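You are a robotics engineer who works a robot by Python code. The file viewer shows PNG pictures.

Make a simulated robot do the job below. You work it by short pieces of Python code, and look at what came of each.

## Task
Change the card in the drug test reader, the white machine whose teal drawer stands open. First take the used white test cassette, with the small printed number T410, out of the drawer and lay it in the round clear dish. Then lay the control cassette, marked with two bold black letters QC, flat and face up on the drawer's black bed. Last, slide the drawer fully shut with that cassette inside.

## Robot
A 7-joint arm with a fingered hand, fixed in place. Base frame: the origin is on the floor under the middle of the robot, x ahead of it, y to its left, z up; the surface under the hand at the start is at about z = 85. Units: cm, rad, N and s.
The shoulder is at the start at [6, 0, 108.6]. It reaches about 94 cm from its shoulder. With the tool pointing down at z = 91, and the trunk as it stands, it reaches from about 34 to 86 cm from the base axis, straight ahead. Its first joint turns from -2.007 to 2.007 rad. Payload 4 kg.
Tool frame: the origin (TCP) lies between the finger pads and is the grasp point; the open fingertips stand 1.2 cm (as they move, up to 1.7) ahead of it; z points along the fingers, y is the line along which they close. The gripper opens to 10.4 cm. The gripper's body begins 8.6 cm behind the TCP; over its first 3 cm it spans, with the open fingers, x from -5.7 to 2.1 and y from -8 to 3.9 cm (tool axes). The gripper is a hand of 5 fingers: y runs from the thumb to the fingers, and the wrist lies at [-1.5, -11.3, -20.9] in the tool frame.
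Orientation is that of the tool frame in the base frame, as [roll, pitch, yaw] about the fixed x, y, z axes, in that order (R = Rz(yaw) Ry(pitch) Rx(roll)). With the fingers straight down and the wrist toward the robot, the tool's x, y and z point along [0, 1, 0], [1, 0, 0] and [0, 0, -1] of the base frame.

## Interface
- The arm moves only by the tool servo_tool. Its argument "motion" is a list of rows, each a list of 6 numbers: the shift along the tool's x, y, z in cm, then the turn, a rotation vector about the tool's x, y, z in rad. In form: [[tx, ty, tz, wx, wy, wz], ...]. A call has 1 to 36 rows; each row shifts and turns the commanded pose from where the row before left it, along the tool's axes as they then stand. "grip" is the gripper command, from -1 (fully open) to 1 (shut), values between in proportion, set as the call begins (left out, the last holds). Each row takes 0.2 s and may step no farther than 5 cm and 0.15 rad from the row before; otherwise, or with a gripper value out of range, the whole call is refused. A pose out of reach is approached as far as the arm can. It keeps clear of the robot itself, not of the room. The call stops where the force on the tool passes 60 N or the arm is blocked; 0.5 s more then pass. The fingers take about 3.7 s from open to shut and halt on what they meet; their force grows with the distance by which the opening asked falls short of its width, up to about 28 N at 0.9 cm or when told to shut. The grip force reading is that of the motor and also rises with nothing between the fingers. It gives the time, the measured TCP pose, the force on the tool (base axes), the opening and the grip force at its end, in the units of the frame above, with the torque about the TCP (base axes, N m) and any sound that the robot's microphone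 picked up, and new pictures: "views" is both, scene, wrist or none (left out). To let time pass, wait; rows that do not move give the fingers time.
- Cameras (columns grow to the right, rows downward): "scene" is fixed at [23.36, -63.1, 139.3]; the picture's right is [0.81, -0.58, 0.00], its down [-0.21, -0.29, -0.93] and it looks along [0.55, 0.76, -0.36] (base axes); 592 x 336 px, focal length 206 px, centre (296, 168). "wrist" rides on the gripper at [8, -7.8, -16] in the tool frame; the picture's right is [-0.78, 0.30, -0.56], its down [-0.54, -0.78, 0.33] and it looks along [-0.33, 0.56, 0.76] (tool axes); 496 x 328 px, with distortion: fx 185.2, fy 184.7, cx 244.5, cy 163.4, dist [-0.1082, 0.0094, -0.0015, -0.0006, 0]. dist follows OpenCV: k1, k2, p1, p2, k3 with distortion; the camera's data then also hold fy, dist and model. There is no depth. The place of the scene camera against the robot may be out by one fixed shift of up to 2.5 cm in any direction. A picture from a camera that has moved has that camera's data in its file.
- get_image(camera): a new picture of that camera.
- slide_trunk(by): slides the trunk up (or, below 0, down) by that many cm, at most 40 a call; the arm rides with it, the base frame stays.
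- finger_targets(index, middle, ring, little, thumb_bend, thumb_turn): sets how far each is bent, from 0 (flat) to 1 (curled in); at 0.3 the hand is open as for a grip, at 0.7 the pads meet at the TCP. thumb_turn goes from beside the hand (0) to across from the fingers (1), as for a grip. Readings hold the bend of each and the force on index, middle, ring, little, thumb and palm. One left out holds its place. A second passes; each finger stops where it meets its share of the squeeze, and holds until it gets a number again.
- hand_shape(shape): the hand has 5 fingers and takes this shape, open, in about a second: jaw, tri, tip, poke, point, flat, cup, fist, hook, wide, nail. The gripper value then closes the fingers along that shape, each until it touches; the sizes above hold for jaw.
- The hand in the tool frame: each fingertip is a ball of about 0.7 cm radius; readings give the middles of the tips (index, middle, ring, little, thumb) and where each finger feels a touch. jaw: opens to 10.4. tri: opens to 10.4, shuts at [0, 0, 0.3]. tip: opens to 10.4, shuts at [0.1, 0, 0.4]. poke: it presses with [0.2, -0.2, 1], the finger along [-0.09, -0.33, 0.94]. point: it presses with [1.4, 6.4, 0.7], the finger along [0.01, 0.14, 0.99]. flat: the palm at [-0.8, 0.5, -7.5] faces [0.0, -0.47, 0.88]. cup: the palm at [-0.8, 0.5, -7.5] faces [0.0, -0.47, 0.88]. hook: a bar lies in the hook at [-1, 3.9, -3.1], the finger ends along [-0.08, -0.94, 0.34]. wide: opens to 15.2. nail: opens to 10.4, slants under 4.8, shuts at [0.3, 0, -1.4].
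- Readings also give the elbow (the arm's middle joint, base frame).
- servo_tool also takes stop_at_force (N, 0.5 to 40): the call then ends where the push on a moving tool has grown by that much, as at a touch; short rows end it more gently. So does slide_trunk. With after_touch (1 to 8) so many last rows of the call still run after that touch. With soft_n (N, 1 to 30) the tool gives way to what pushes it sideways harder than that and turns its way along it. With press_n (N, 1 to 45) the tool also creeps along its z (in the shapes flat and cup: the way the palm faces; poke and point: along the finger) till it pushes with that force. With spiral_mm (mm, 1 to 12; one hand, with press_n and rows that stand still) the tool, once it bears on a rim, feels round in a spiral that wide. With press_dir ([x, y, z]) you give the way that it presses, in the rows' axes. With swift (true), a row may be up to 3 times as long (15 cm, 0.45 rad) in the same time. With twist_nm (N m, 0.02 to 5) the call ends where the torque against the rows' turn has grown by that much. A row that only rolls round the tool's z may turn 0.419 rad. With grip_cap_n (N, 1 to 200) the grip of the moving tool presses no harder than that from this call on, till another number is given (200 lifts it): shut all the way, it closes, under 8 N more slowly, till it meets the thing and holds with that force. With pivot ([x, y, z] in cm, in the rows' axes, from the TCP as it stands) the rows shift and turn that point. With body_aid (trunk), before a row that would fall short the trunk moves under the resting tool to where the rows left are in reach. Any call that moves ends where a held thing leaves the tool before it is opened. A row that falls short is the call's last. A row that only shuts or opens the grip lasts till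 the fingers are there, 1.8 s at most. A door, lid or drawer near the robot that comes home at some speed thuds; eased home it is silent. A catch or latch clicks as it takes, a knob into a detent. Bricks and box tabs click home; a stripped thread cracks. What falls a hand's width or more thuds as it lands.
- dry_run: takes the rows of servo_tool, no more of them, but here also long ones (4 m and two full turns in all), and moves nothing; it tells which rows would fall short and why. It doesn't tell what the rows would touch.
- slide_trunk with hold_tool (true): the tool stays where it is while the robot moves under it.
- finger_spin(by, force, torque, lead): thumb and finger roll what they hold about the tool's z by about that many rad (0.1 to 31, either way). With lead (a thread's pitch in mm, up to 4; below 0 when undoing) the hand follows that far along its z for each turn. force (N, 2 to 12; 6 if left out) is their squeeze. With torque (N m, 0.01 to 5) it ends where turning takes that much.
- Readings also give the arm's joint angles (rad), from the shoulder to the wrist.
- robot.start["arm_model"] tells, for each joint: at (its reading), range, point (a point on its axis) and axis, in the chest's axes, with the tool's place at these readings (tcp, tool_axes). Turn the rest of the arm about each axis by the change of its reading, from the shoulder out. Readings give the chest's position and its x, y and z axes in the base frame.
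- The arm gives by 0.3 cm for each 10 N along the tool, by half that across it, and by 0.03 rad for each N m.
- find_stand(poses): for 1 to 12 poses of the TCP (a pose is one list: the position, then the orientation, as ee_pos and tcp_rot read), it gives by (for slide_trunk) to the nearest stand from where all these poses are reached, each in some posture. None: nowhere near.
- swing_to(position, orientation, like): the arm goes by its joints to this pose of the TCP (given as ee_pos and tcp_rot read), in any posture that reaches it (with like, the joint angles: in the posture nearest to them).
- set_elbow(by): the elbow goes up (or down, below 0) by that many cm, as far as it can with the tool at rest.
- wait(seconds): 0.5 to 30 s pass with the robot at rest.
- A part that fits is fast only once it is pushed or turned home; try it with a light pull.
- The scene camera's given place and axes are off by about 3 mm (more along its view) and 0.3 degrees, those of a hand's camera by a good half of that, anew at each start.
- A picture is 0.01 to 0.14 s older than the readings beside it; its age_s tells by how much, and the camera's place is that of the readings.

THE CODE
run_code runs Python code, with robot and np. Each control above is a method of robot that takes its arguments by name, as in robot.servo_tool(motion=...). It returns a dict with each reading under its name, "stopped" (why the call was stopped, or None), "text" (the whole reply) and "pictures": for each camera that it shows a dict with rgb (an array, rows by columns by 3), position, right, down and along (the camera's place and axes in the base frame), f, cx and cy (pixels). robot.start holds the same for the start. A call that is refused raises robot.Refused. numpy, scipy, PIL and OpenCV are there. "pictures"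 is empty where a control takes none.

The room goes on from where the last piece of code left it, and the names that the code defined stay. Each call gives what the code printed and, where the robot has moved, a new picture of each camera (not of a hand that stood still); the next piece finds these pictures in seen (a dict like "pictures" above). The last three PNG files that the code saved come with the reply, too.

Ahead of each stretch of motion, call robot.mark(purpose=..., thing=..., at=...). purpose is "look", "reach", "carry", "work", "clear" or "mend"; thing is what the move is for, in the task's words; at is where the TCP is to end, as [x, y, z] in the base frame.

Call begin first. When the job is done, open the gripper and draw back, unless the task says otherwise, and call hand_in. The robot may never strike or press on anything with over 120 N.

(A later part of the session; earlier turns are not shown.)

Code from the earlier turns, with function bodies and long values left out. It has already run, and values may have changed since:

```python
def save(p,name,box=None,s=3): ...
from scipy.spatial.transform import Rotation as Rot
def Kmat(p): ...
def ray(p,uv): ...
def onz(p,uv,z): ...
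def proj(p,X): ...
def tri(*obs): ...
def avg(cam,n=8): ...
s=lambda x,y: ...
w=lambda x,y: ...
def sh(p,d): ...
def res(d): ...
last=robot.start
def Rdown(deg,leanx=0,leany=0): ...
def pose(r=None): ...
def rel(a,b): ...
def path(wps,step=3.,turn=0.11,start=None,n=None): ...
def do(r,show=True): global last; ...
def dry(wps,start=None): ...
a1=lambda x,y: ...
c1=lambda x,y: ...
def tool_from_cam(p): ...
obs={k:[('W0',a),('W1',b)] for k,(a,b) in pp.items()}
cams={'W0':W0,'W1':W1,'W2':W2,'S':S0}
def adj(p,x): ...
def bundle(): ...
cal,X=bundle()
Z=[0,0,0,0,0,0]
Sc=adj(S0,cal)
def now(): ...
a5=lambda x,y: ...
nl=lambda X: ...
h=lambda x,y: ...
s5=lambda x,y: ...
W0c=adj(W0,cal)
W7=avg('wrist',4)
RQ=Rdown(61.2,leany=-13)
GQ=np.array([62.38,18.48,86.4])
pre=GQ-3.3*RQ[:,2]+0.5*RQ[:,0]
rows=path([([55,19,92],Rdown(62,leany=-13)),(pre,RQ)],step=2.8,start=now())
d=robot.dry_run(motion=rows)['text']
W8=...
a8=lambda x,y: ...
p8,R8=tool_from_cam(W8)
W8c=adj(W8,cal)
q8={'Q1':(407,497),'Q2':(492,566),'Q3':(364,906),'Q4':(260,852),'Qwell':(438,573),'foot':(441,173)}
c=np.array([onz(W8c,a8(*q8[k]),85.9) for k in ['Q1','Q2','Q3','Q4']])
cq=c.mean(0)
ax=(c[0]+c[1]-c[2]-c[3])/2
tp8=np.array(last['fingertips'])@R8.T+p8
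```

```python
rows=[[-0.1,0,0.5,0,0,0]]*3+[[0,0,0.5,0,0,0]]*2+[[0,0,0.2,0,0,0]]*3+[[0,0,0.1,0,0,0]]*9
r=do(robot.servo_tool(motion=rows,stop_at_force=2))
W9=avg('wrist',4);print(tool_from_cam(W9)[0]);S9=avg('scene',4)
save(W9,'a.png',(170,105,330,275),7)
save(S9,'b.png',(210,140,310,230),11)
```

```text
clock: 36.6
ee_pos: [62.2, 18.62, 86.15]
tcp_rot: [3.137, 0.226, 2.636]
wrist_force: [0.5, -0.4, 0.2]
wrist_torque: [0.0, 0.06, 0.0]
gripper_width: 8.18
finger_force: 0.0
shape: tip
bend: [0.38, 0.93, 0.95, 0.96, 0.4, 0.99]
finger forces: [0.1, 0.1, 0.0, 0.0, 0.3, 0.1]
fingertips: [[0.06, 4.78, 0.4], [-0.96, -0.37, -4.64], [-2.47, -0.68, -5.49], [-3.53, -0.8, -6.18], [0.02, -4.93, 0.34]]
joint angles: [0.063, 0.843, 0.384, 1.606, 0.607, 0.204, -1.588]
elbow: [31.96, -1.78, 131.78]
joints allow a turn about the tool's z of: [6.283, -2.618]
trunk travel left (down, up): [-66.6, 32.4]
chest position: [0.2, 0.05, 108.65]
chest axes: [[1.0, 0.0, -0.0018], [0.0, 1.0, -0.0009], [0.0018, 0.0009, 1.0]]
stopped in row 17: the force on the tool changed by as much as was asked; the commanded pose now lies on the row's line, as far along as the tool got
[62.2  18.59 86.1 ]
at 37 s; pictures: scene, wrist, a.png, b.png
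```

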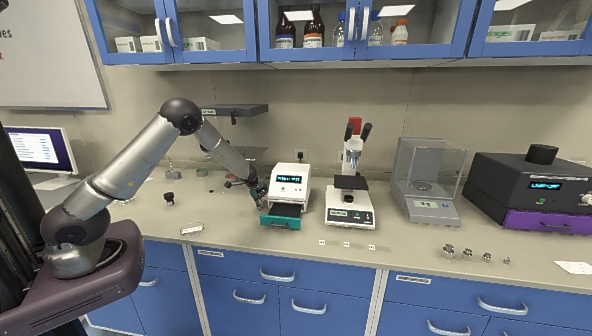

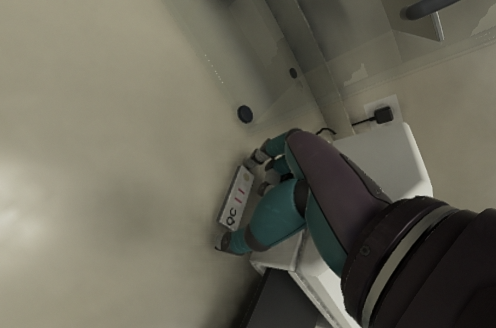

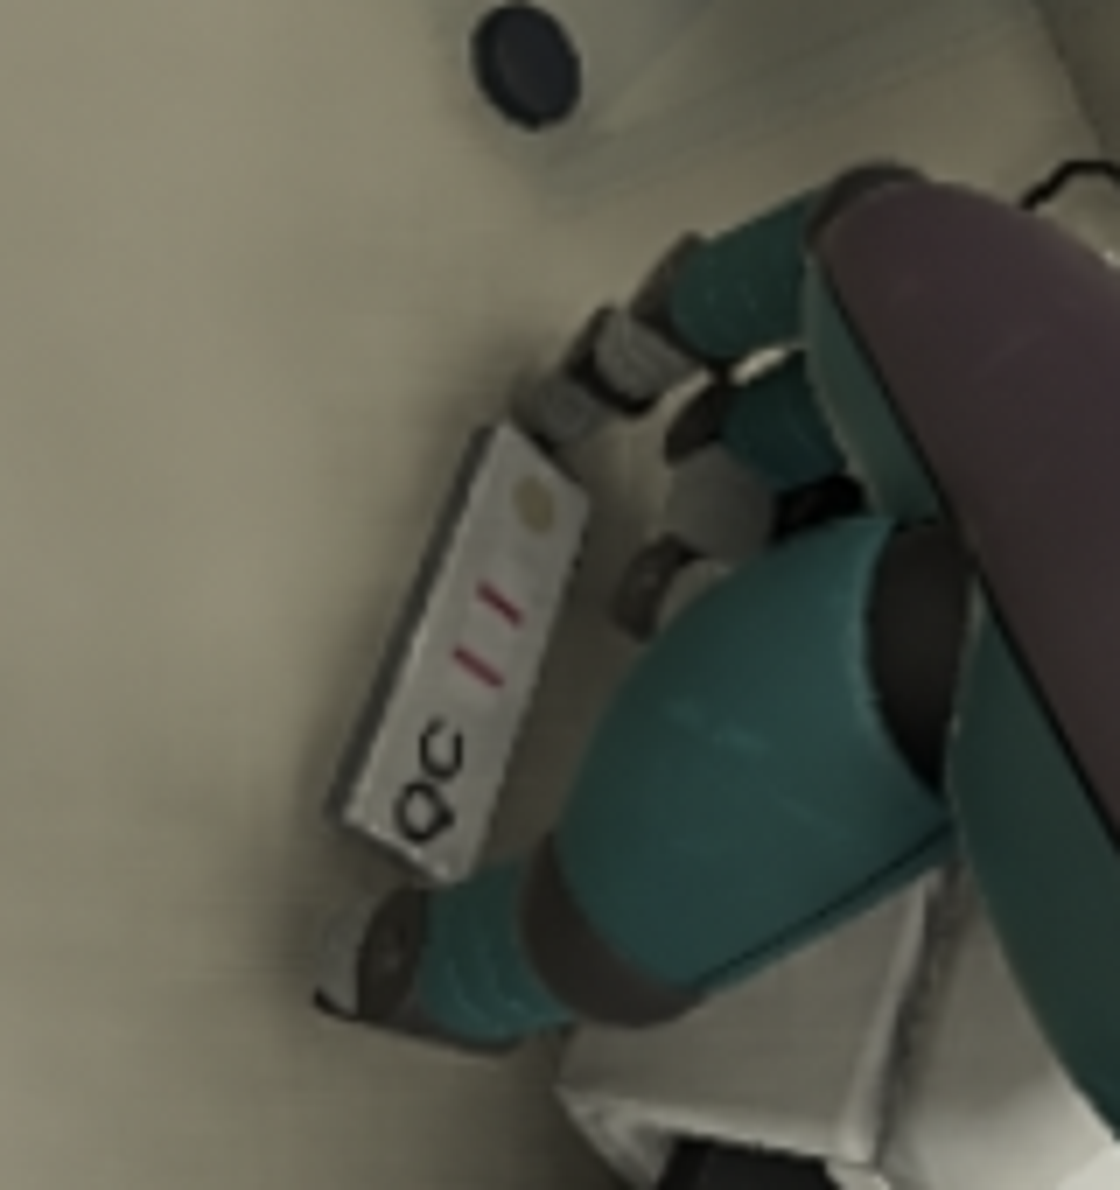

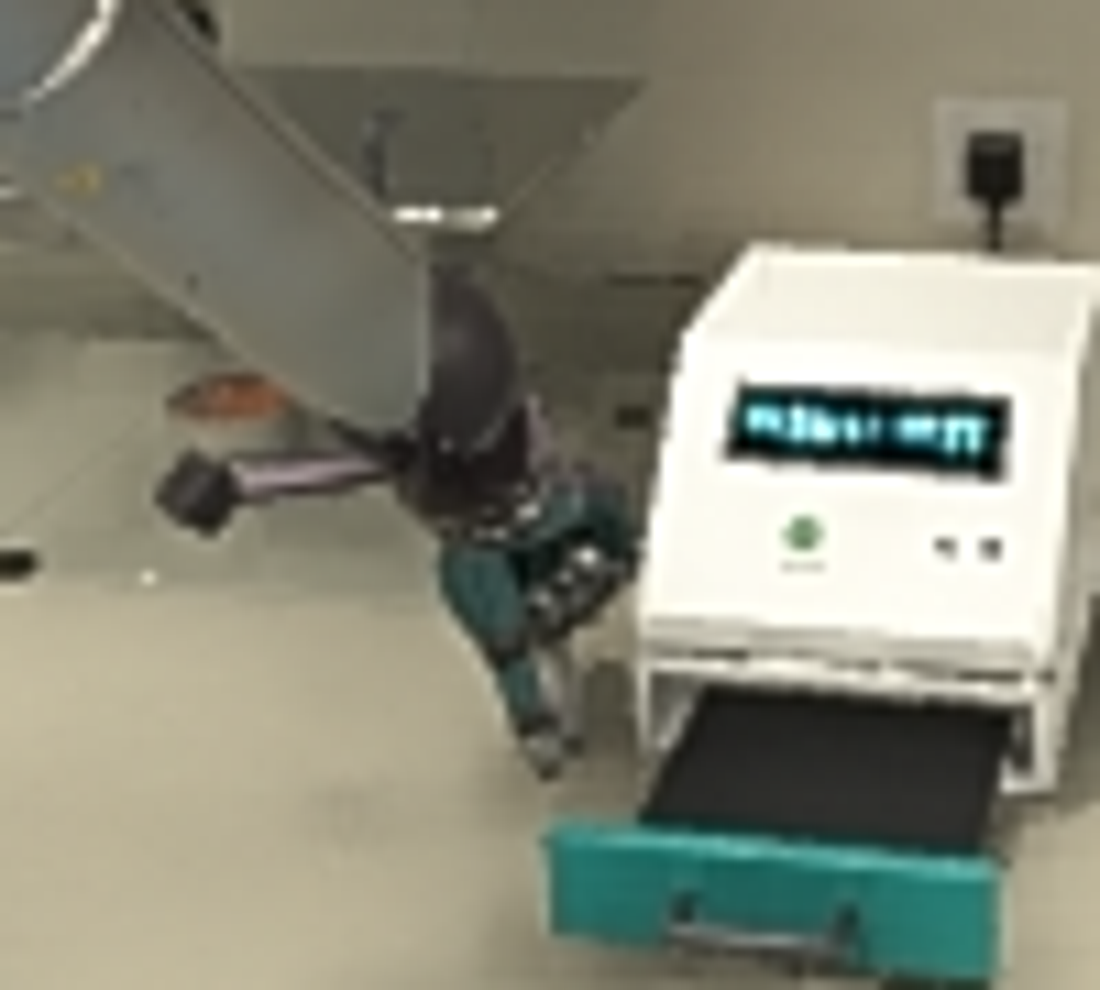

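```python
r=do(robot.servo_tool(motion=[Z]*7,grip=1,grip_cap_n=5,press_n=1.5))
Wg=avg('wrist',3);pg,Rg=tool_from_cam(Wg);print(pg)
save(Wg,'a.png',(170,105,330,275),6)
ff=r['finger forces']
if ff[0]>2 and ff[4]>2 and 6<r['gripper_width']<7.4:
    robot.mark(purpose='carry',thing='control cassette QC',at=[65.2,1.5,89])
    r=do(robot.servo_tool(motion=[[0,0,-0.4,0,0,0],[0.05,0,-0.7,0,0,0]]+[[0.1,0,-0.8,0,0,0]]*3))
    W10=avg('wrist',4);S10=avg('scene',4);print(tool_from_cam(W10)[0])
    save(W10,'b.png',(170,105,330,275),6)
    save(S10,'c.png',(210,140,310,230),11)
```

```text
clock: 39.4
ee_pos: [62.2, 18.66, 86.18]
tcp_rot: [3.137, 0.226, 2.636]
wrist_force: [-0.5, -0.1, 2.0]
mean force: [-0.61, -0.09, 1.71]
wrist_torque: [-0.07, 0.03, -0.01]
gripper_width: 6.33
finger_force: 4.9
shape: tip
bend: [0.45, 0.99, 1.0, 1.0, 0.45, 1.0]
finger forces: [5.7, 0.0, 0.0, 0.0, 6.3, 0.0]
fingertips: [[-0.03, 3.8, 0.43], [-0.87, -0.32, -5.69], [-2.58, -0.46, -6.5], [-3.73, -0.57, -6.86], [-0.04, -4.13, 0.32]]
touch: [[0.05, 3.51, 0.46], -, -, -, [0.04, -3.78, 0.55]]
joint angles: [0.063, 0.843, 0.384, 1.604, 0.607, 0.204, -1.588]
elbow: [31.96, -1.78, 131.78]
joints allow a turn about the tool's z of: [6.283, -2.618]
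trunk travel left (down, up): [-66.6, 32.4]
chest position: [0.19, 0.05, 108.65]
chest axes: [[1.0, 0.0, -0.0018], [0.0, 1.0, -0.0009], [0.0018, 0.0009, 1.0]]
[62.21 18.63 86.14]
clock: 40.9
ee_pos: [61.06, 19.14, 89.4]
tcp_rot: [3.135, 0.227, 2.633]
wrist_force: [0.1, -0.3, 1.5]
wrist_torque: [0.02, 0.0, 0.0]
gripper_width: 6.33
finger_force: 5.0
shape: tip
bend: [0.45, 0.99, 1.0, 1.0, 0.45, 1.0]
finger forces: [5.1, 0.1, 0.0, 0.0, 5.0, 0.1]
fingertips: [[-0.03, 3.8, 0.43], [-0.87, -0.32, -5.69], [-2.58, -0.46, -6.5], [-3.73, -0.57, -6.86], [-0.13, -4.06, 0.31]]
touch: [[0.02, 3.37, 0.34], -, -, -, [0.02, -3.63, 0.35]]
joint angles: [0.031, 0.749, 0.353, 1.642, 0.604, 0.243, -1.529]
elbow: [29.97, -0.52, 134.36]
joints allow a turn about the tool's z of: [6.283, -2.618]
trunk travel left (down, up): [-66.6, 32.4]
chest position: [0.18, 0.06, 108.65]
chest axes: [[1.0, 0.0, -0.0017], [0.0, 1.0, -0.0009], [0.0017, 0.0009, 1.0]]
[61.19 19.12 89.34]
at 41 s; pictures: scene, wrist, a.png, b.png, c.png
```

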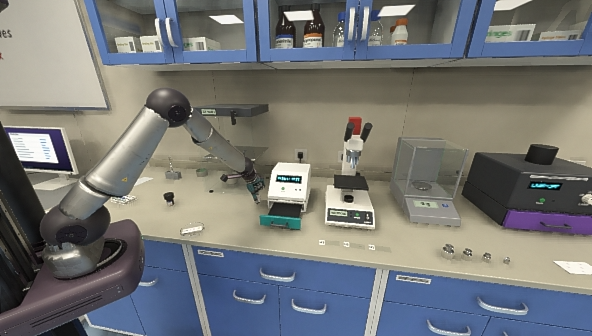

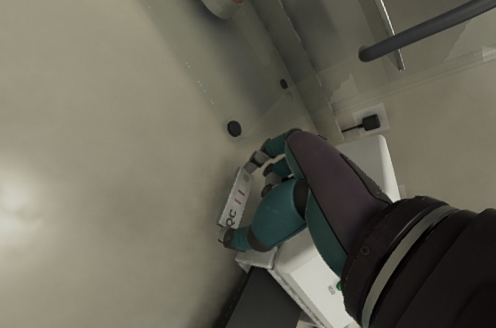

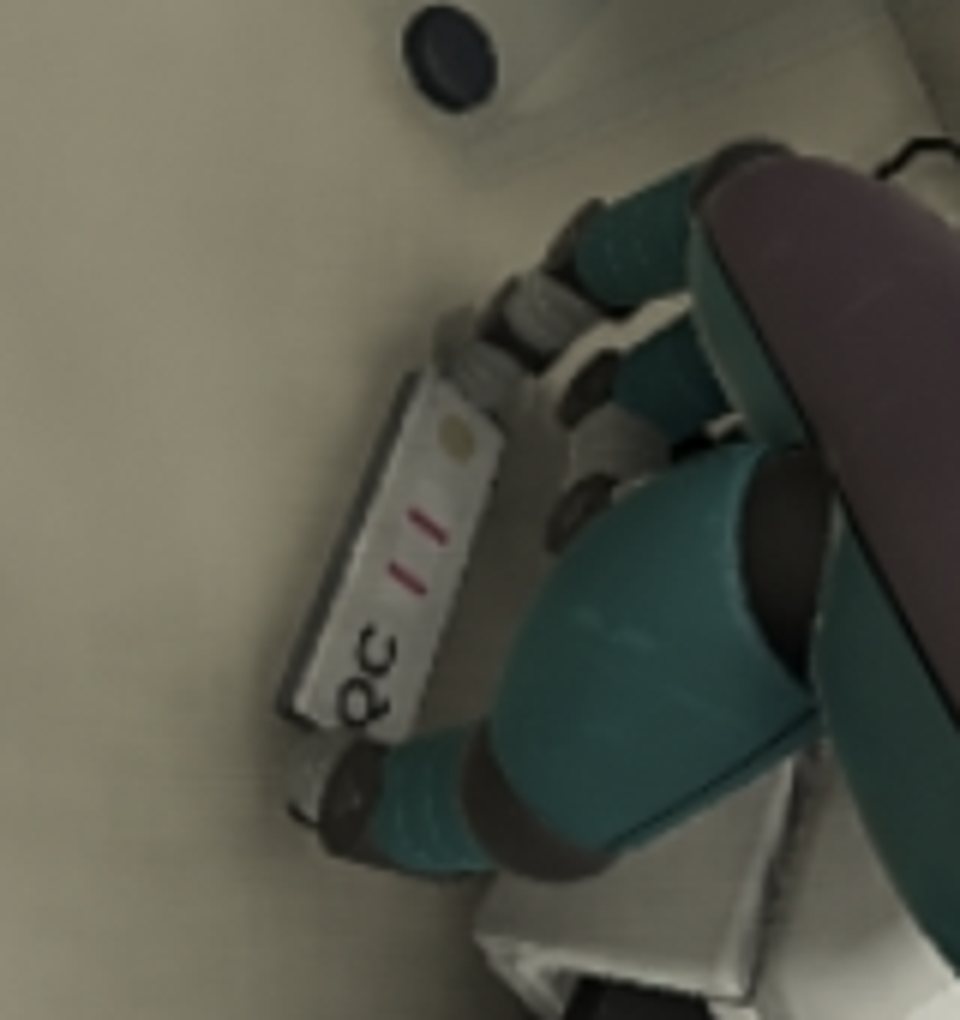

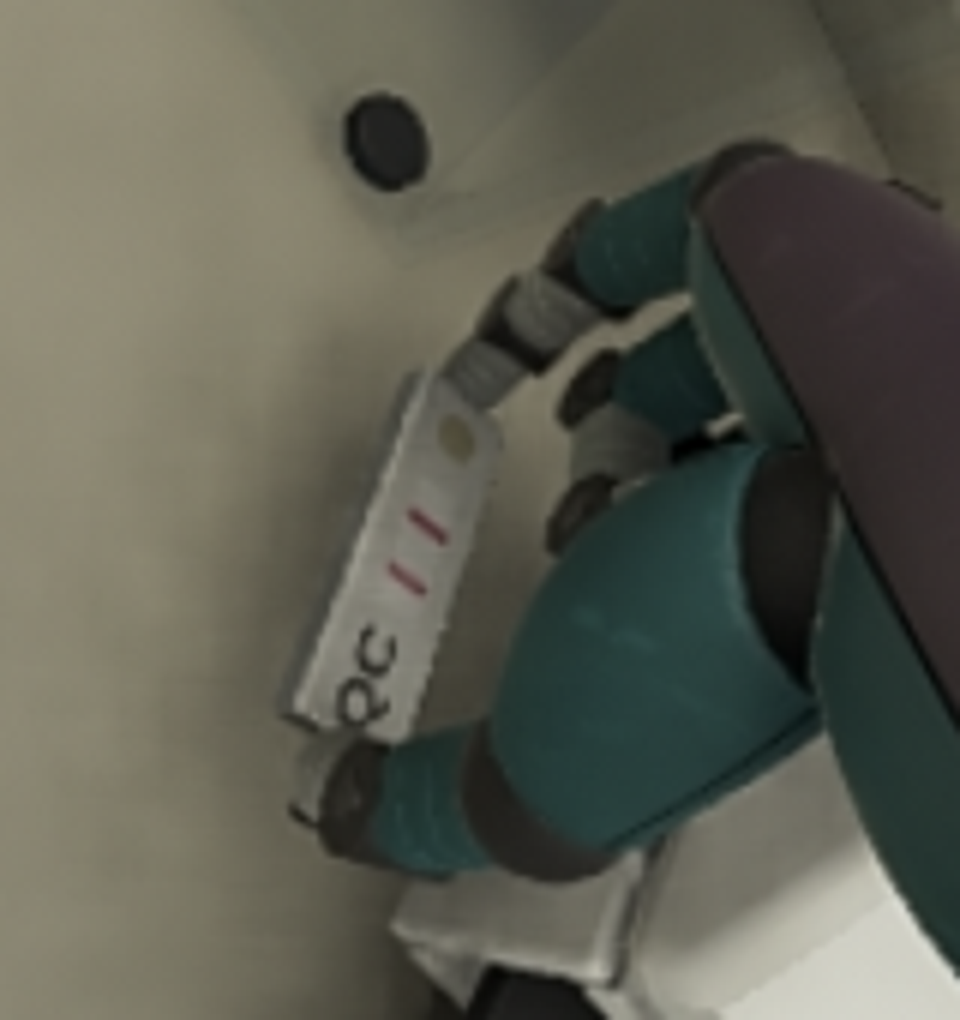

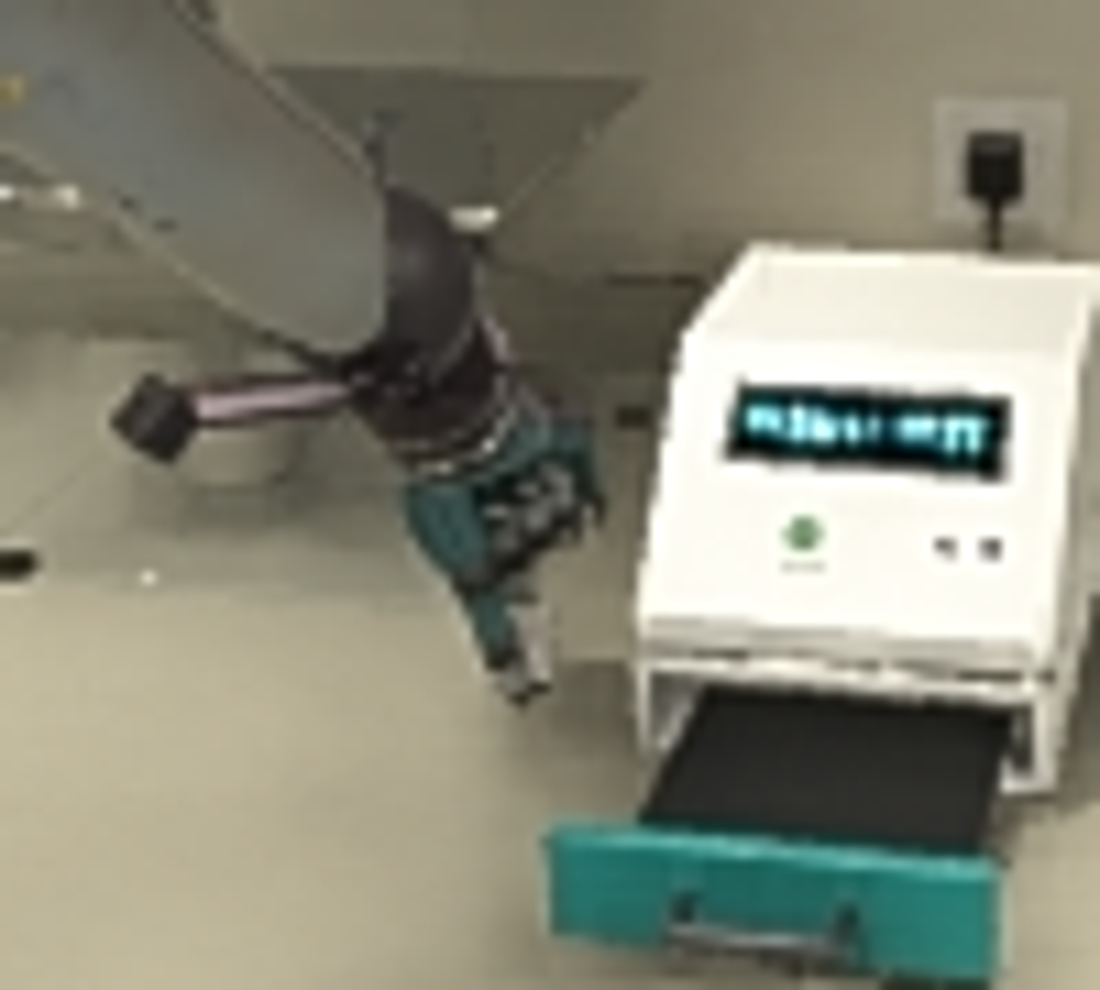

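```python
B=lambda n,l,z:np.array([(n+l)/2**.5,(n-l)/2**.5,z])
print('reader top corner',nl(tri((W0c,(303/3,88/3)),(Sc,s5(737,600)))[0]))
sph={'itip':(0,4.6,.4,.65),'iDIP':(.2,5,-1.2,.75),'iPIP':(.5,5,-3.5,.9),'iMCP':(1,2.6,-7.5,1.4),'mPIP':(-.8,3.3,-3,.9),'mDIP':(-.8,.8,-3.2,.8),'rPIP':(-2.6,3,-3.5,.9),'lPIP':(-4.5,2.3,-4.6,.8),'lDIP':(-4.2,.3,-4.8,.8),'lMCP':(-4.5,1.3,-8.3,1.3),'palm':(-4.3,-3,-11,1.5),
'ttip':(0,-4.8,.3,.8),'tIP':(0,-5.1,-2.1,.95),'tMCP':(0,-4.5,-5,1.3),'w1':(-1.5,-7,-15,4.2),'w2':(-1.5,-11.3,-20.9,4.5),'cam':(8.55,-8.5,-17,2.2),'c1':(1.2,3.4,1,.3),'c2':(-1.2,3.4,.4,.3),'c3':(1.2,-3.6,1,.3),'c4':(-1.2,-3.6,.4,.3)}
def dbox(q,lo,hi):
    d=np.maximum(np.array(lo)-q,q-np.array(hi));return np.linalg.norm(np.maximum(d,0))+min(d.max(),0)
obst={'reader':lambda q:max(dbox(q,(53.2,36.1,85),(77,54.1,104)),(q[2]-93.5-1.6*(q[0]-53.3))/1.887),'plate':lambda q:dbox(q,(40,36.6,86),(40.9,53.6,90.6)),'cab':lambda q:dbox(q,(64.2,-3,85),(85,27.2,132)),'cabh':lambda q:dbox(q,(60.6,22.6,102.4),(64.3,23.8,111.7))}
def clear(start,rows,sph=sph):
    p,R=start[0].copy(),start[1].copy();best={k:(99,) for k in obst}
    for i,r in enumerate(rows):
        p=p+R@np.array(r[:3]);R=R@Rot.from_rotvec(r[3:]).as_matrix()
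        for n,s_ in sph.items():
            q=nl(p+R@np.array(s_[:3]))
            for k,f in obst.items(): best[k]=min(best[k],(round(float(f(q)-s_[3]),2),n,i))
    return best
for yaw in (20,10,0,-10,-20,-45):
    print(yaw,clear((B(46.8,45.1,89),Rdown(yaw,leany=-13)),[Z]))
st=now();RP=Rdown(0,leany=-13)
rows=path([(B(48.5,29.8,92.8),Rdown(52,leany=-13)),(B(45.8,36,94),Rdown(28,leany=-13)),(B(46.4,43,93.3),Rdown(5,leany=-13)),(B(46.8,45.1,91),RP)],step=2.2,turn=0.09,start=st);print(len(rows),clear(st,rows))
print(robot.dry_run(motion=rows)['text'])
```

```text
reader top corner [ 62.8   36.05 101.7 ]
20 {'reader': (0.43, 'iPIP', 0), 'plate': (0.59, 'tIP', 0), 'cab': (18.04, 'cam', 0), 'cabh': (15.48, 'cam', 0)}
10 {'reader': (0.67, 'iPIP', 0), 'plate': (1.09, 'tIP', 0), 'cab': (15.46, 'cam', 0), 'cabh': (13.03, 'cam', 0)}
0 {'reader': (1.06, 'iPIP', 0), 'plate': (1.66, 'ttip', 0), 'cab': (12.98, 'cam', 0), 'cabh': (10.86, 'cam', 0)}
-10 {'reader': (1.59, 'iPIP', 0), 'plate': (2.29, 'ttip', 0), 'cab': (10.74, 'cam', 0), 'cabh': (9.21, 'cam', 0)}
-20 {'reader': (2.23, 'iPIP', 0), 'plate': (2.94, 'c4', 0), 'cab': (8.99, 'cam', 0), 'cabh': (8.39, 'cam', 0)}
-45 {'reader': (-1.62, 'cam', 0), 'plate': (3.86, 'lPIP', 0), 'cab': (8.56, 'cam', 0), 'cabh': (10.04, 'w2', 0)}
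17 {'reader': (1.27, 'iPIP', 16), 'plate': (1.66, 'ttip', 16), 'cab': (3.33, 'iDIP', 0), 'cabh': (5.41, 'iMCP', 0)}
every row is in reach
fingertips at the last pose, as now bent (base frame): [[68.8, 1.2, 90.7], [64.6, 1.8, 96.9], [64.4, 0.3, 97.9], [64.3, -0.8, 98.7], [60.8, 1.1, 90.8]]
at 41 s; pictures: scene, wrist
```

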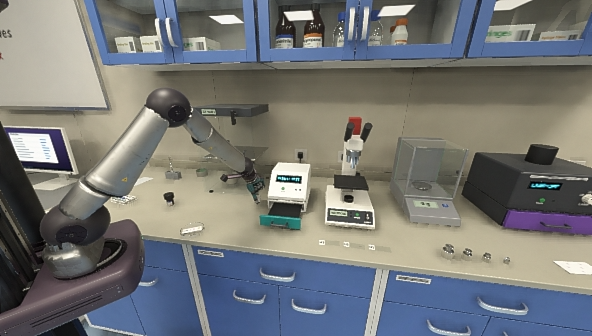

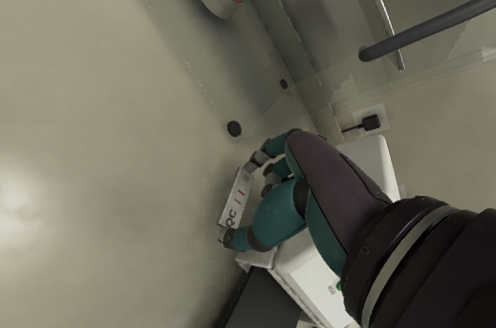

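```python
RP=Rdown(-15,leany=-13)
robot.mark(purpose='carry',thing='control cassette QC',at=[float(v) for v in B(46.5,45.1,89)])
rows=path([(B(48.5,29.8,93),Rdown(48,leany=-13)),(B(45.6,36,94.2),Rdown(20,leany=-13)),(B(46.2,43,93.4),Rdown(-8,leany=-13)),(B(46.5,45.1,91),RP)],step=2.2,turn=0.09,start=st);c=clear(st,rows);print(len(rows),c)
d=robot.dry_run(motion=rows)['text'];print(d)
if d.startswith('every row') and min(v[0] for v in c.values())>1.4:
    r=do(robot.servo_tool(motion=rows))
    W11=avg('wrist',4);S11=avg('scene',4);print(nl(tool_from_cam(W11)[0]))
    save(W11,'a.png',(130,85,330,295),5)
    save(S11,'b.png',(220,150,320,240),11)
```

```text
19 {'reader': (1.93, 'iDIP', 8), 'plate': (2.28, 'ttip', 17), 'cab': (3.29, 'iDIP', 0), 'cabh': (5.39, 'iMCP', 0)}
every row is in reach
fingertips at the last pose, as now bent (base frame): [[68.4, -0.1, 90.7], [64.5, 1.6, 96.9], [63.9, 0.2, 97.9], [63.6, -0.8, 98.7], [60.7, 1.9, 90.8]]
clock: 45.1
ee_pos: [64.69, 0.94, 91.26]
tcp_rot: [-3.14, 0.226, 1.306]
wrist_force: [0.3, 1.2, 0.1]
wrist_torque: [0.05, 0.0, -0.02]
gripper_width: 6.33
finger_force: 4.7
shape: tip
bend: [0.45, 0.99, 1.0, 1.0, 0.45, 1.0]
finger forces: [5.0, 0.1, 0.0, 0.0, 4.9, 0.0]
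fingertips: [[-0.03, 3.8, 0.43], [-0.87, -0.32, -5.69], [-2.58, -0.46, -6.5], [-3.73, -0.57, -6.86], [0.0, -4.08, 0.35]]
touch: [[0.01, 3.42, 0.42], -, -, -, [-0.03, -3.56, 0.44]]
joint angles: [-0.798, 0.988, -1.016, 1.593, 0.782, 0.428, -0.168]
elbow: [26.36, 21.03, 127.87]
joints allow a turn about the tool's z of: [2.094, -2.618]
trunk travel left (down, up): [-66.6, 32.4]
chest position: [0.21, 0.11, 108.61]
chest axes: [[1.0, 0.0, -0.0019], [0.0, 1.0, -0.0014], [0.0019, 0.0014, 1.0]]
[46.36 44.98 91.2 ]
at 45 s; pictures: scene, wrist, a.png, b.png
```

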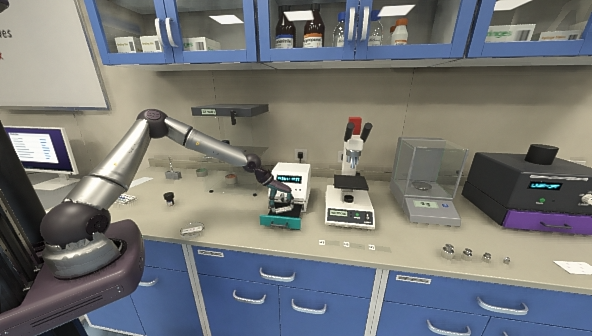

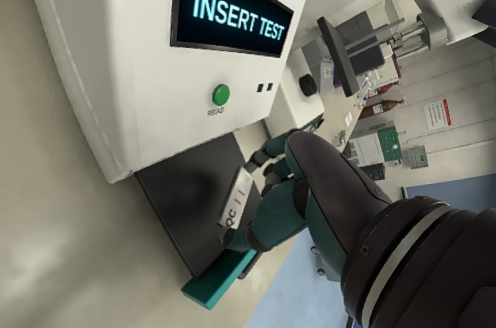

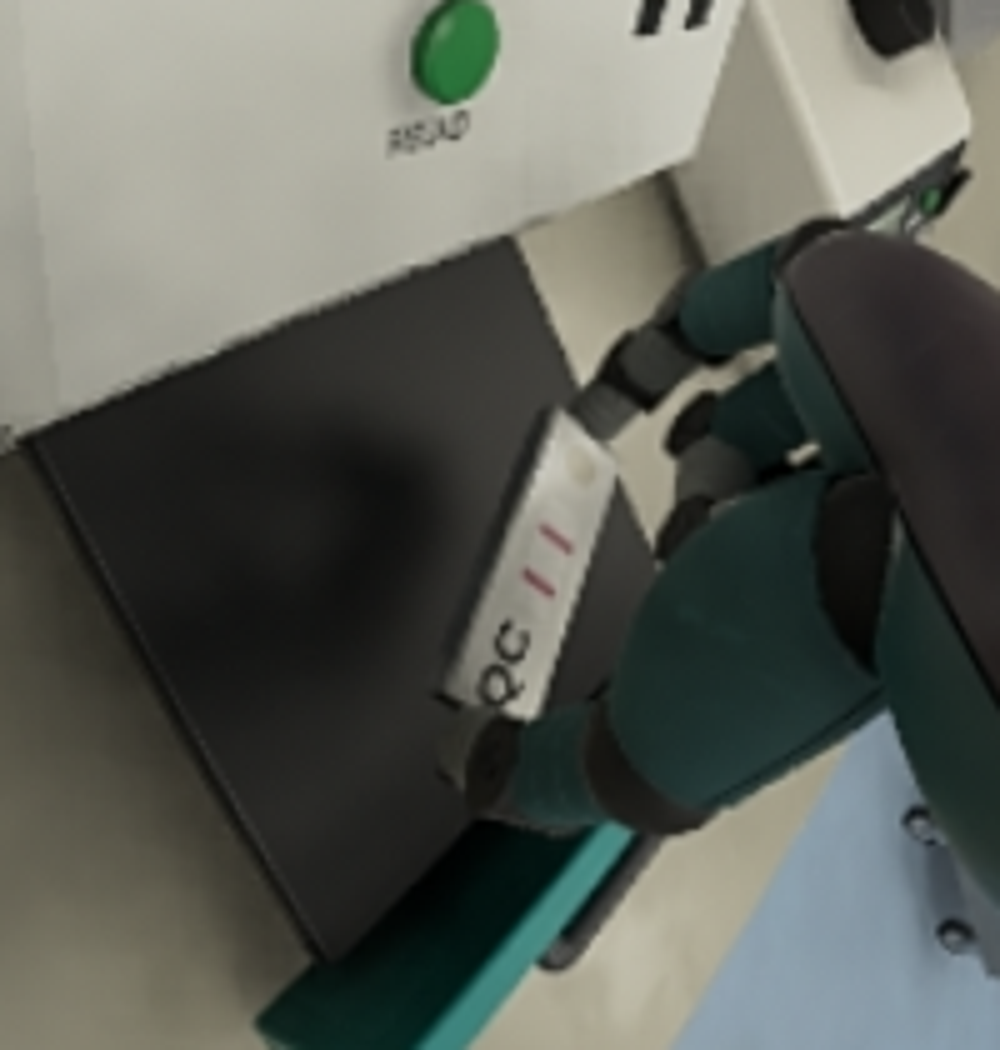

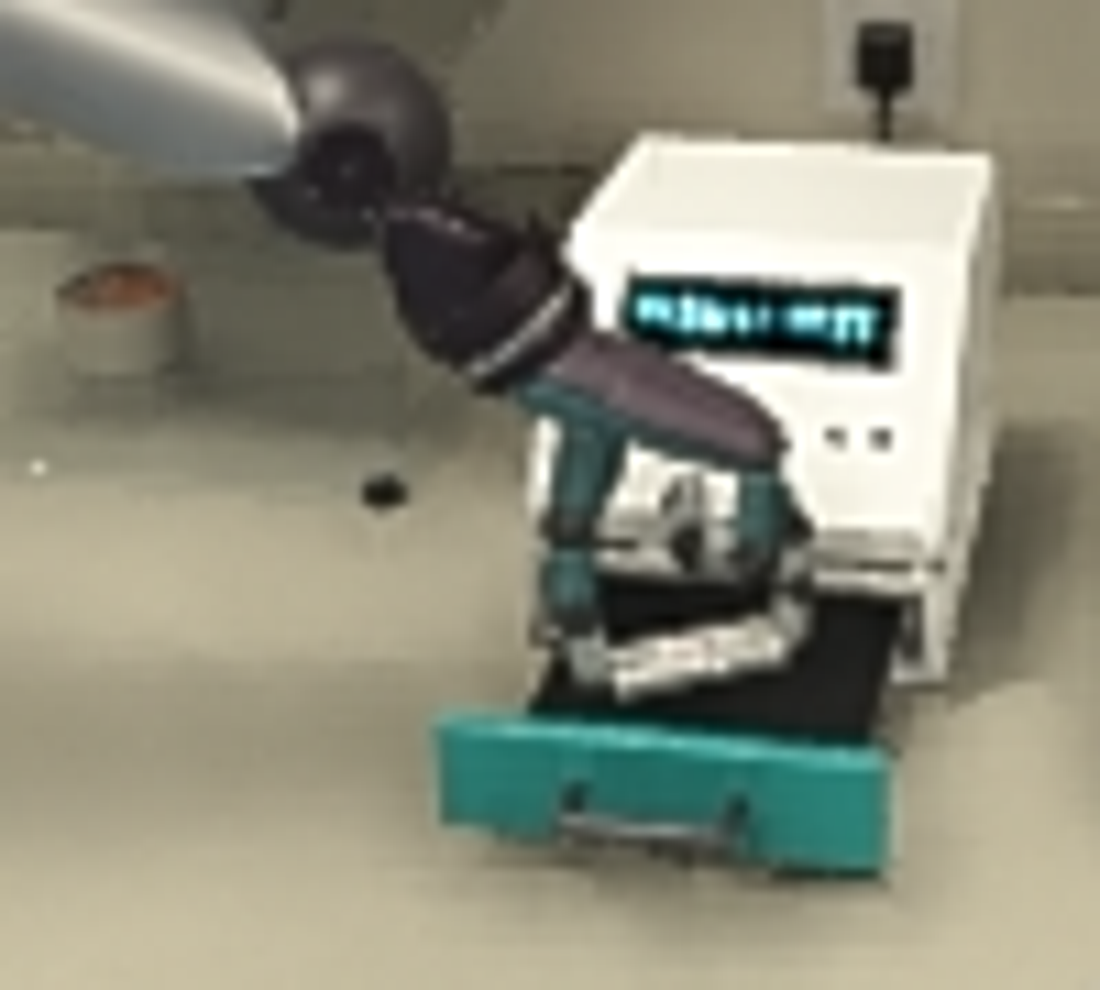

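```python
p11,R11=now()
def wrow(v,R): return [float(x) for x in R.T@np.array(v,float)]+[0,0,0]
rows=[wrow([0,0,-d],R11) for d in [0.5]*3+[0.2]*2+[0.1]*10]
r=do(robot.servo_tool(motion=rows,stop_at_force=1.5))
W12=avg('wrist',4);print(nl(tool_from_cam(W12)[0]))
save(W12,'a.png',(130,85,330,295),5)
```

```text
clock: 48.1
ee_pos: [64.73, 1.06, 88.66]
tcp_rot: [3.141, 0.226, 1.305]
wrist_force: [0.3, -0.9, 0.1]
wrist_torque: [-0.03, -0.01, 0.0]
gripper_width: 6.33
finger_force: 4.6
shape: tip
bend: [0.45, 0.99, 1.0, 1.0, 0.45, 1.0]
finger forces: [5.3, 0.0, 0.0, 0.1, 5.0, 0.1]
fingertips: [[-0.03, 3.8, 0.43], [-0.87, -0.32, -5.69], [-2.58, -0.46, -6.5], [-3.73, -0.57, -6.86], [0.0, -4.08, 0.35]]
touch: [[-0.05, 3.37, 0.38], -, -, -, [-0.01, -3.63, 0.41]]
joint angles: [-0.773, 1.018, -0.967, 1.595, 0.799, 0.375, -0.171]
elbow: [27.44, 20.76, 127.15]
joints allow a turn about the tool's z of: [2.094, -2.618]
trunk travel left (down, up): [-66.6, 32.4]
chest position: [0.14, 0.08, 108.54]
chest axes: [[1.0, 0.0, -0.0017], [0.0, 1.0, -0.0013], [0.0017, 0.0013, 1.0]]
stopped in row 13: the force on the tool changed by as much as was asked; the commanded pose now lies on the row's line, as far along as the tool got
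[46.31 45.2  88.76]
at 48 s; pictures: scene, wrist, a.png
```

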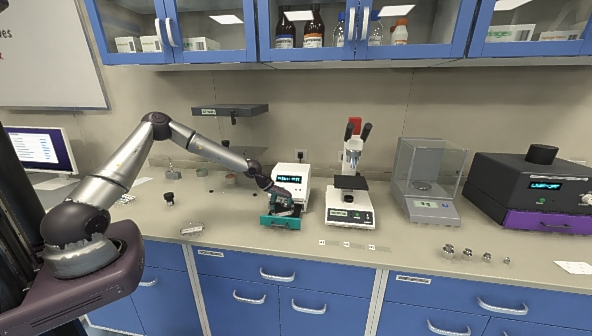

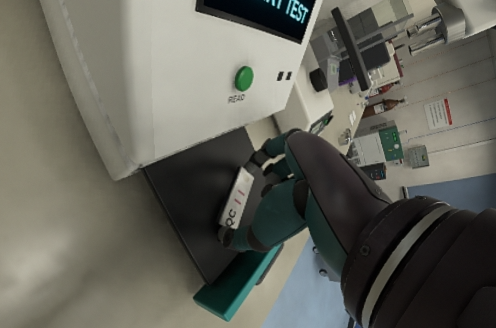

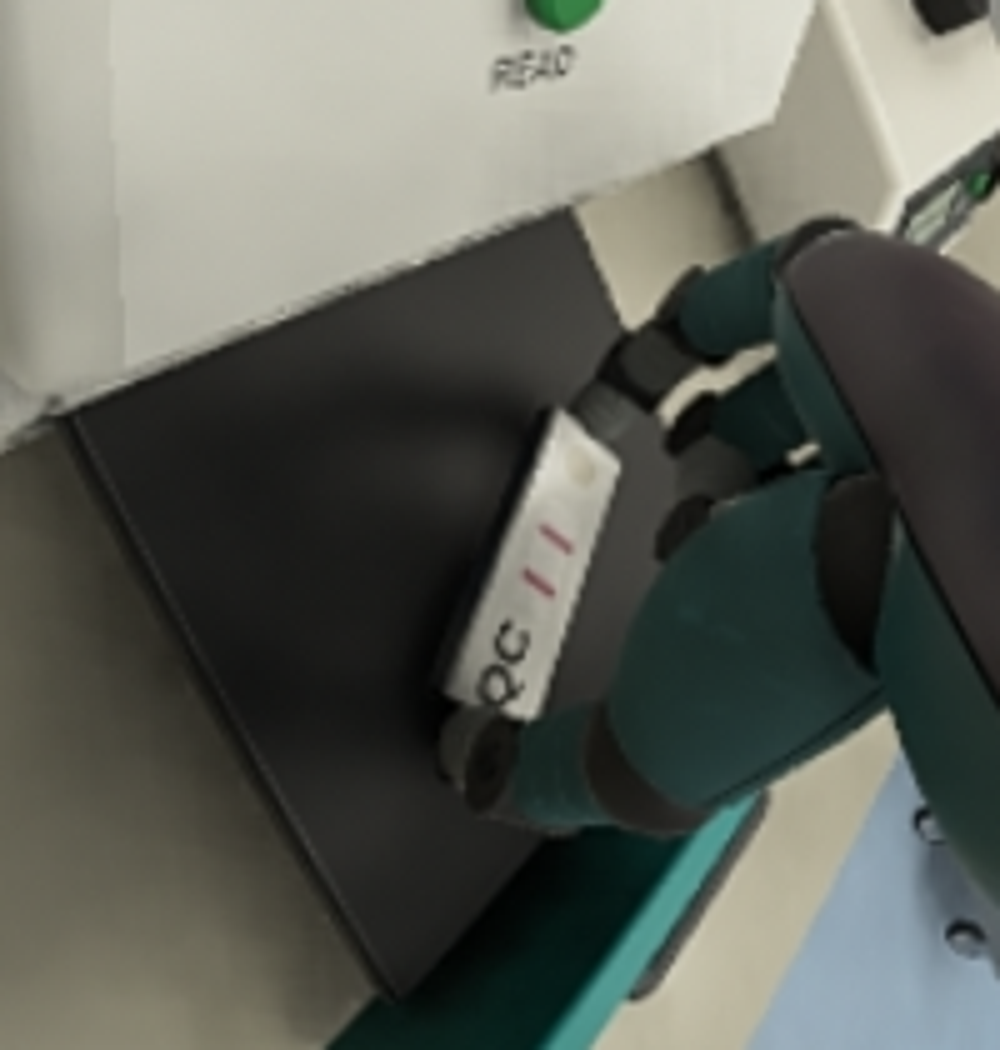

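```python
p12,R12=now()
robot.mark(purpose='clear',thing='control cassette QC',at=[float(v) for v in p12+[-0.4,-0.4,4.4]])
rows=[Z]*4+[wrow(v,R12) for v in [(0,0,.4),(0,0,.9),(-.1,-.1,1.5),(-.3,-.3,1.6)]]
r=do(robot.servo_tool(motion=rows,grip=-0.53))
W13=avg('wrist',4);S13=avg('scene',4);st=tool_from_cam(W13);print(nl(st[0]))
save(W13,'a.png',(100,105,300,315),5)
save(S13,'b.png',(220,150,320,240),11)
obst['dh']=lambda q:dbox(q,(37.3,41.7,87.9),(40,48.5,89));obst['counter']=lambda q:dbox(q,(26.5,-50,80),(90,150,85.3))
RD=Rdown(33,leanx=-42)
rows=path([(B(39.5,45,94.8),Rdown(3,leanx=-14,leany=-8)),(B(34.3,45,92),Rdown(22,leanx=-32,leany=-3)),(B(34.5,45.1,88.4),RD)],step=2.2,turn=0.085,start=st)
shut=dict(sph,itip=(0,.7,.4,.65),iDIP=(.2,2.3,-.4,.75),iPIP=(.5,3.7,-2.7,.9),ttip=(0,-.8,.3,.8),tIP=(0,-2.4,-1.4,.95),tMCP=(0,-3.6,-4.5,1.3))
for k in ['c1','c2','c3','c4']: shut.pop(k);sph.pop(k)
print(len(rows),clear(st,rows[:10],sph),clear(st,rows,shut),clear((B(49.5,45.1,88.4),RD),[Z],shut),sep='\n')
print(robot.dry_run(motion=rows+[wrow(B(16,0,0),RD)])['text'])
```

```text
clock: 51.0
ee_pos: [64.13, 0.52, 93.32]
tcp_rot: [-3.14, 0.226, 1.306]
wrist_force: [-0.1, -0.5, 0.3]
wrist_torque: [-0.02, 0.0, 0.0]
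gripper_width: 7.72
finger_force: 0.1
shape: tip
bend: [0.39, 0.93, 0.95, 0.96, 0.41, 0.99]
finger forces: [0.1, 0.0, 0.0, 0.0, 0.1, 0.0]
fingertips: [[-0.01, 4.8, 0.42], [-0.88, -0.39, -4.81], [-2.52, -0.69, -5.43], [-3.63, -0.83, -6.17], [0.01, -4.76, 0.28]]
joint angles: [-0.808, 0.941, -1.037, 1.607, 0.744, 0.449, -0.164]
elbow: [25.63, 20.59, 129.08]
joints allow a turn about the tool's z of: [2.094, -2.618]
trunk travel left (down, up): [-66.6, 32.4]
chest position: [0.14, 0.08, 108.55]
chest axes: [[1.0, 0.0, -0.0018], [0.0, 1.0, -0.0014], [0.0018, 0.0014, 1.0]]
[45.65 44.96 93.18]
17
{'reader': (4.42, 'iDIP', 0), 'plate': (1.98, 'ttip', 1), 'cab': (12.0, 'cam', 0), 'cabh': (10.25, 'cam', 0), 'dh': (3.72, 'ttip', 5), 'counter': (5.25, 'ttip', 9)}
{'reader': (5.1, 'iPIP', 0), 'plate': (2.78, 'ttip', 3), 'cab': (12.0, 'cam', 0), 'cabh': (10.25, 'cam', 0), 'dh': (1.08, 'iDIP', 16), 'counter': (1.54, 'ttip', 16)}
{'reader': (1.5, 'iDIP', 0), 'plate': (1.74, 'tMCP', 0), 'cab': (21.39, 'iPIP', 0), 'cabh': (23.61, 'iMCP', 0), 'dh': (2.39, 'w1', 0), 'counter': (1.54, 'ttip', 0)}
every row is in reach
fingertips at the last pose, as now bent (base frame): [[71.0, 6.0, 91.2], [65.4, 1.3, 91.6], [65.7, -0.5, 91.9], [65.8, -1.7, 92.4], [65.0, 2.1, 84.9]]
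at 51 s; pictures: scene, wrist, a.png, b.png
```

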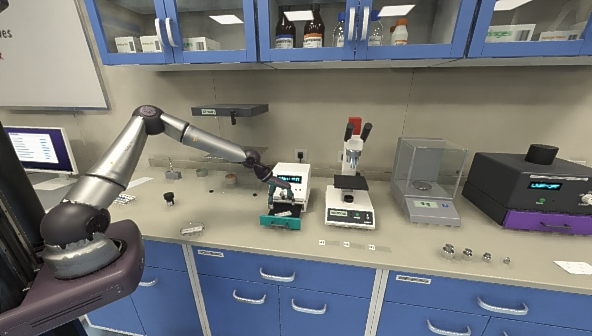

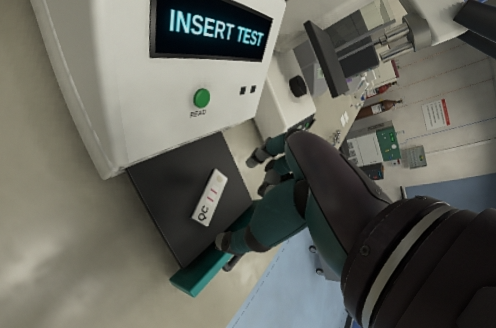

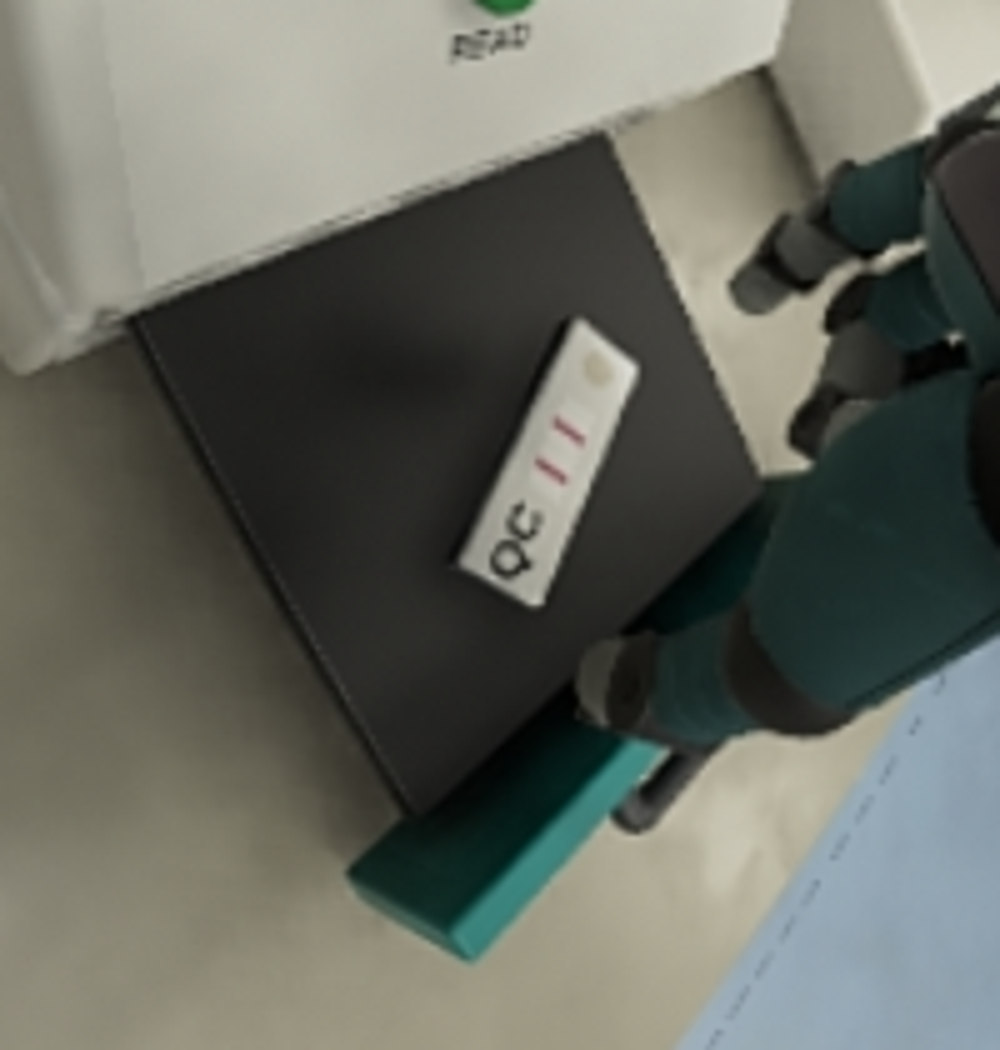

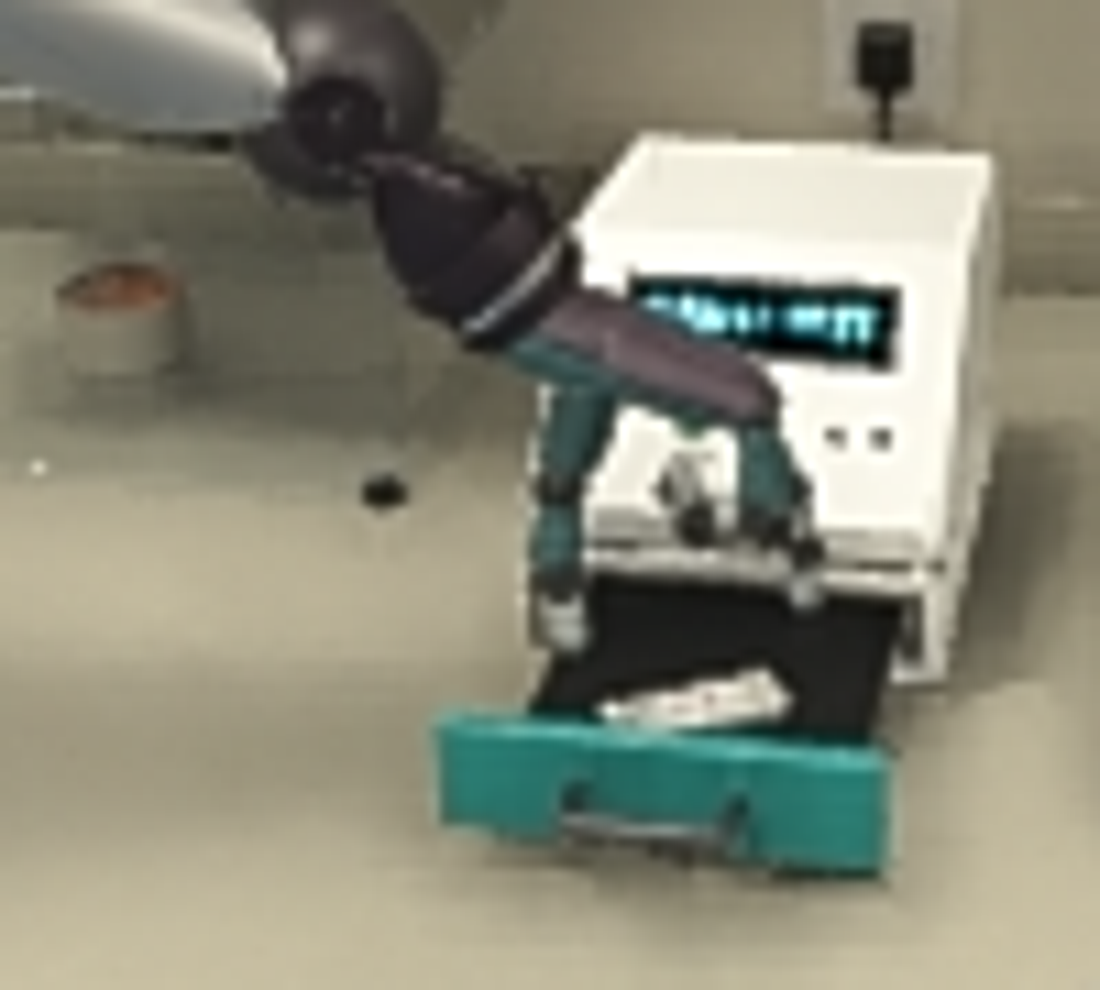

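```python
robot.mark(purpose='reach',thing='teal drawer',at=[float(v) for v in B(34.5,45.1,88.3)])
rows=path([(B(39.5,45,94.8),Rdown(3,leanx=-14,leany=-8)),(B(34.3,45,92),Rdown(22,leanx=-32,leany=-3)),(B(34.5,45.1,88.3),RD)],step=2.2,turn=0.085,start=st,n=19)
r=do(robot.servo_tool(motion=rows,grip=1,grip_cap_n=10))
W14=avg('wrist',4);S14=avg('scene',4);p14,R14=tool_from_cam(W14);print(nl(p14))
save(W14,'a.png',(110,60,330,260),5)
save(S14,'b.png',(230,170,330,270),10)
print([nl(p14+R14@np.array(t)) for t in r['fingertips']])
print((proj(adj(W14,cal),[X[k] for k in ['hLc','hRc','fTL','fBL','fTR']])-[110,60])*5)
```

```text
clock: 55.9
ee_pos: [56.48, -7.33, 88.3]
tcp_rot: [2.411, -0.001, 2.144]
wrist_force: [-1.1, 0.4, 0.4]
wrist_torque: [0.0, 0.01, 0.01]
gripper_width: 0.01
finger_force: 3.0
shape: tip
bend: [0.69, 0.97, 0.98, 1.0, 0.7, 1.0]
finger forces: [0.0, 0.1, 0.0, 0.0, 0.1, 0.0]
fingertips: [[0.24, 0.24, 0.39], [-0.83, -0.42, -5.36], [-2.5, -0.65, -6.07], [-3.62, -0.69, -6.6], [0.0, -0.85, 0.31]]
joint angles: [1.286, 1.229, 0.871, 1.915, -1.658, -0.572, 0.178]
elbow: [15.31, -31.56, 120.31]
joints allow a turn about the tool's z of: [6.283, -4.538]
trunk travel left (down, up): [-66.6, 32.4]
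chest position: [0.11, -0.01, 108.54]
chest axes: [[1.0, 0.0, -0.0011], [0.0, 1.0, 0.0007], [0.0011, -0.0007, 1.0]]
[34.7  45.32 88.24]
[array([35.18, 45.18, 88.11]), array([30.73, 45.33, 91.95]), array([29.75, 46.83, 92.33]), array([29.14, 47.84, 92.69]), array([34.29, 45.23, 87.44])]
[[517.09 537.71]
 [705.9  636.9 ]
 [335.93 292.83]
 [231.35 458.36]
 [854.72 615.06]]
at 56 s; pictures: scene, wrist, a.png, b.png
```

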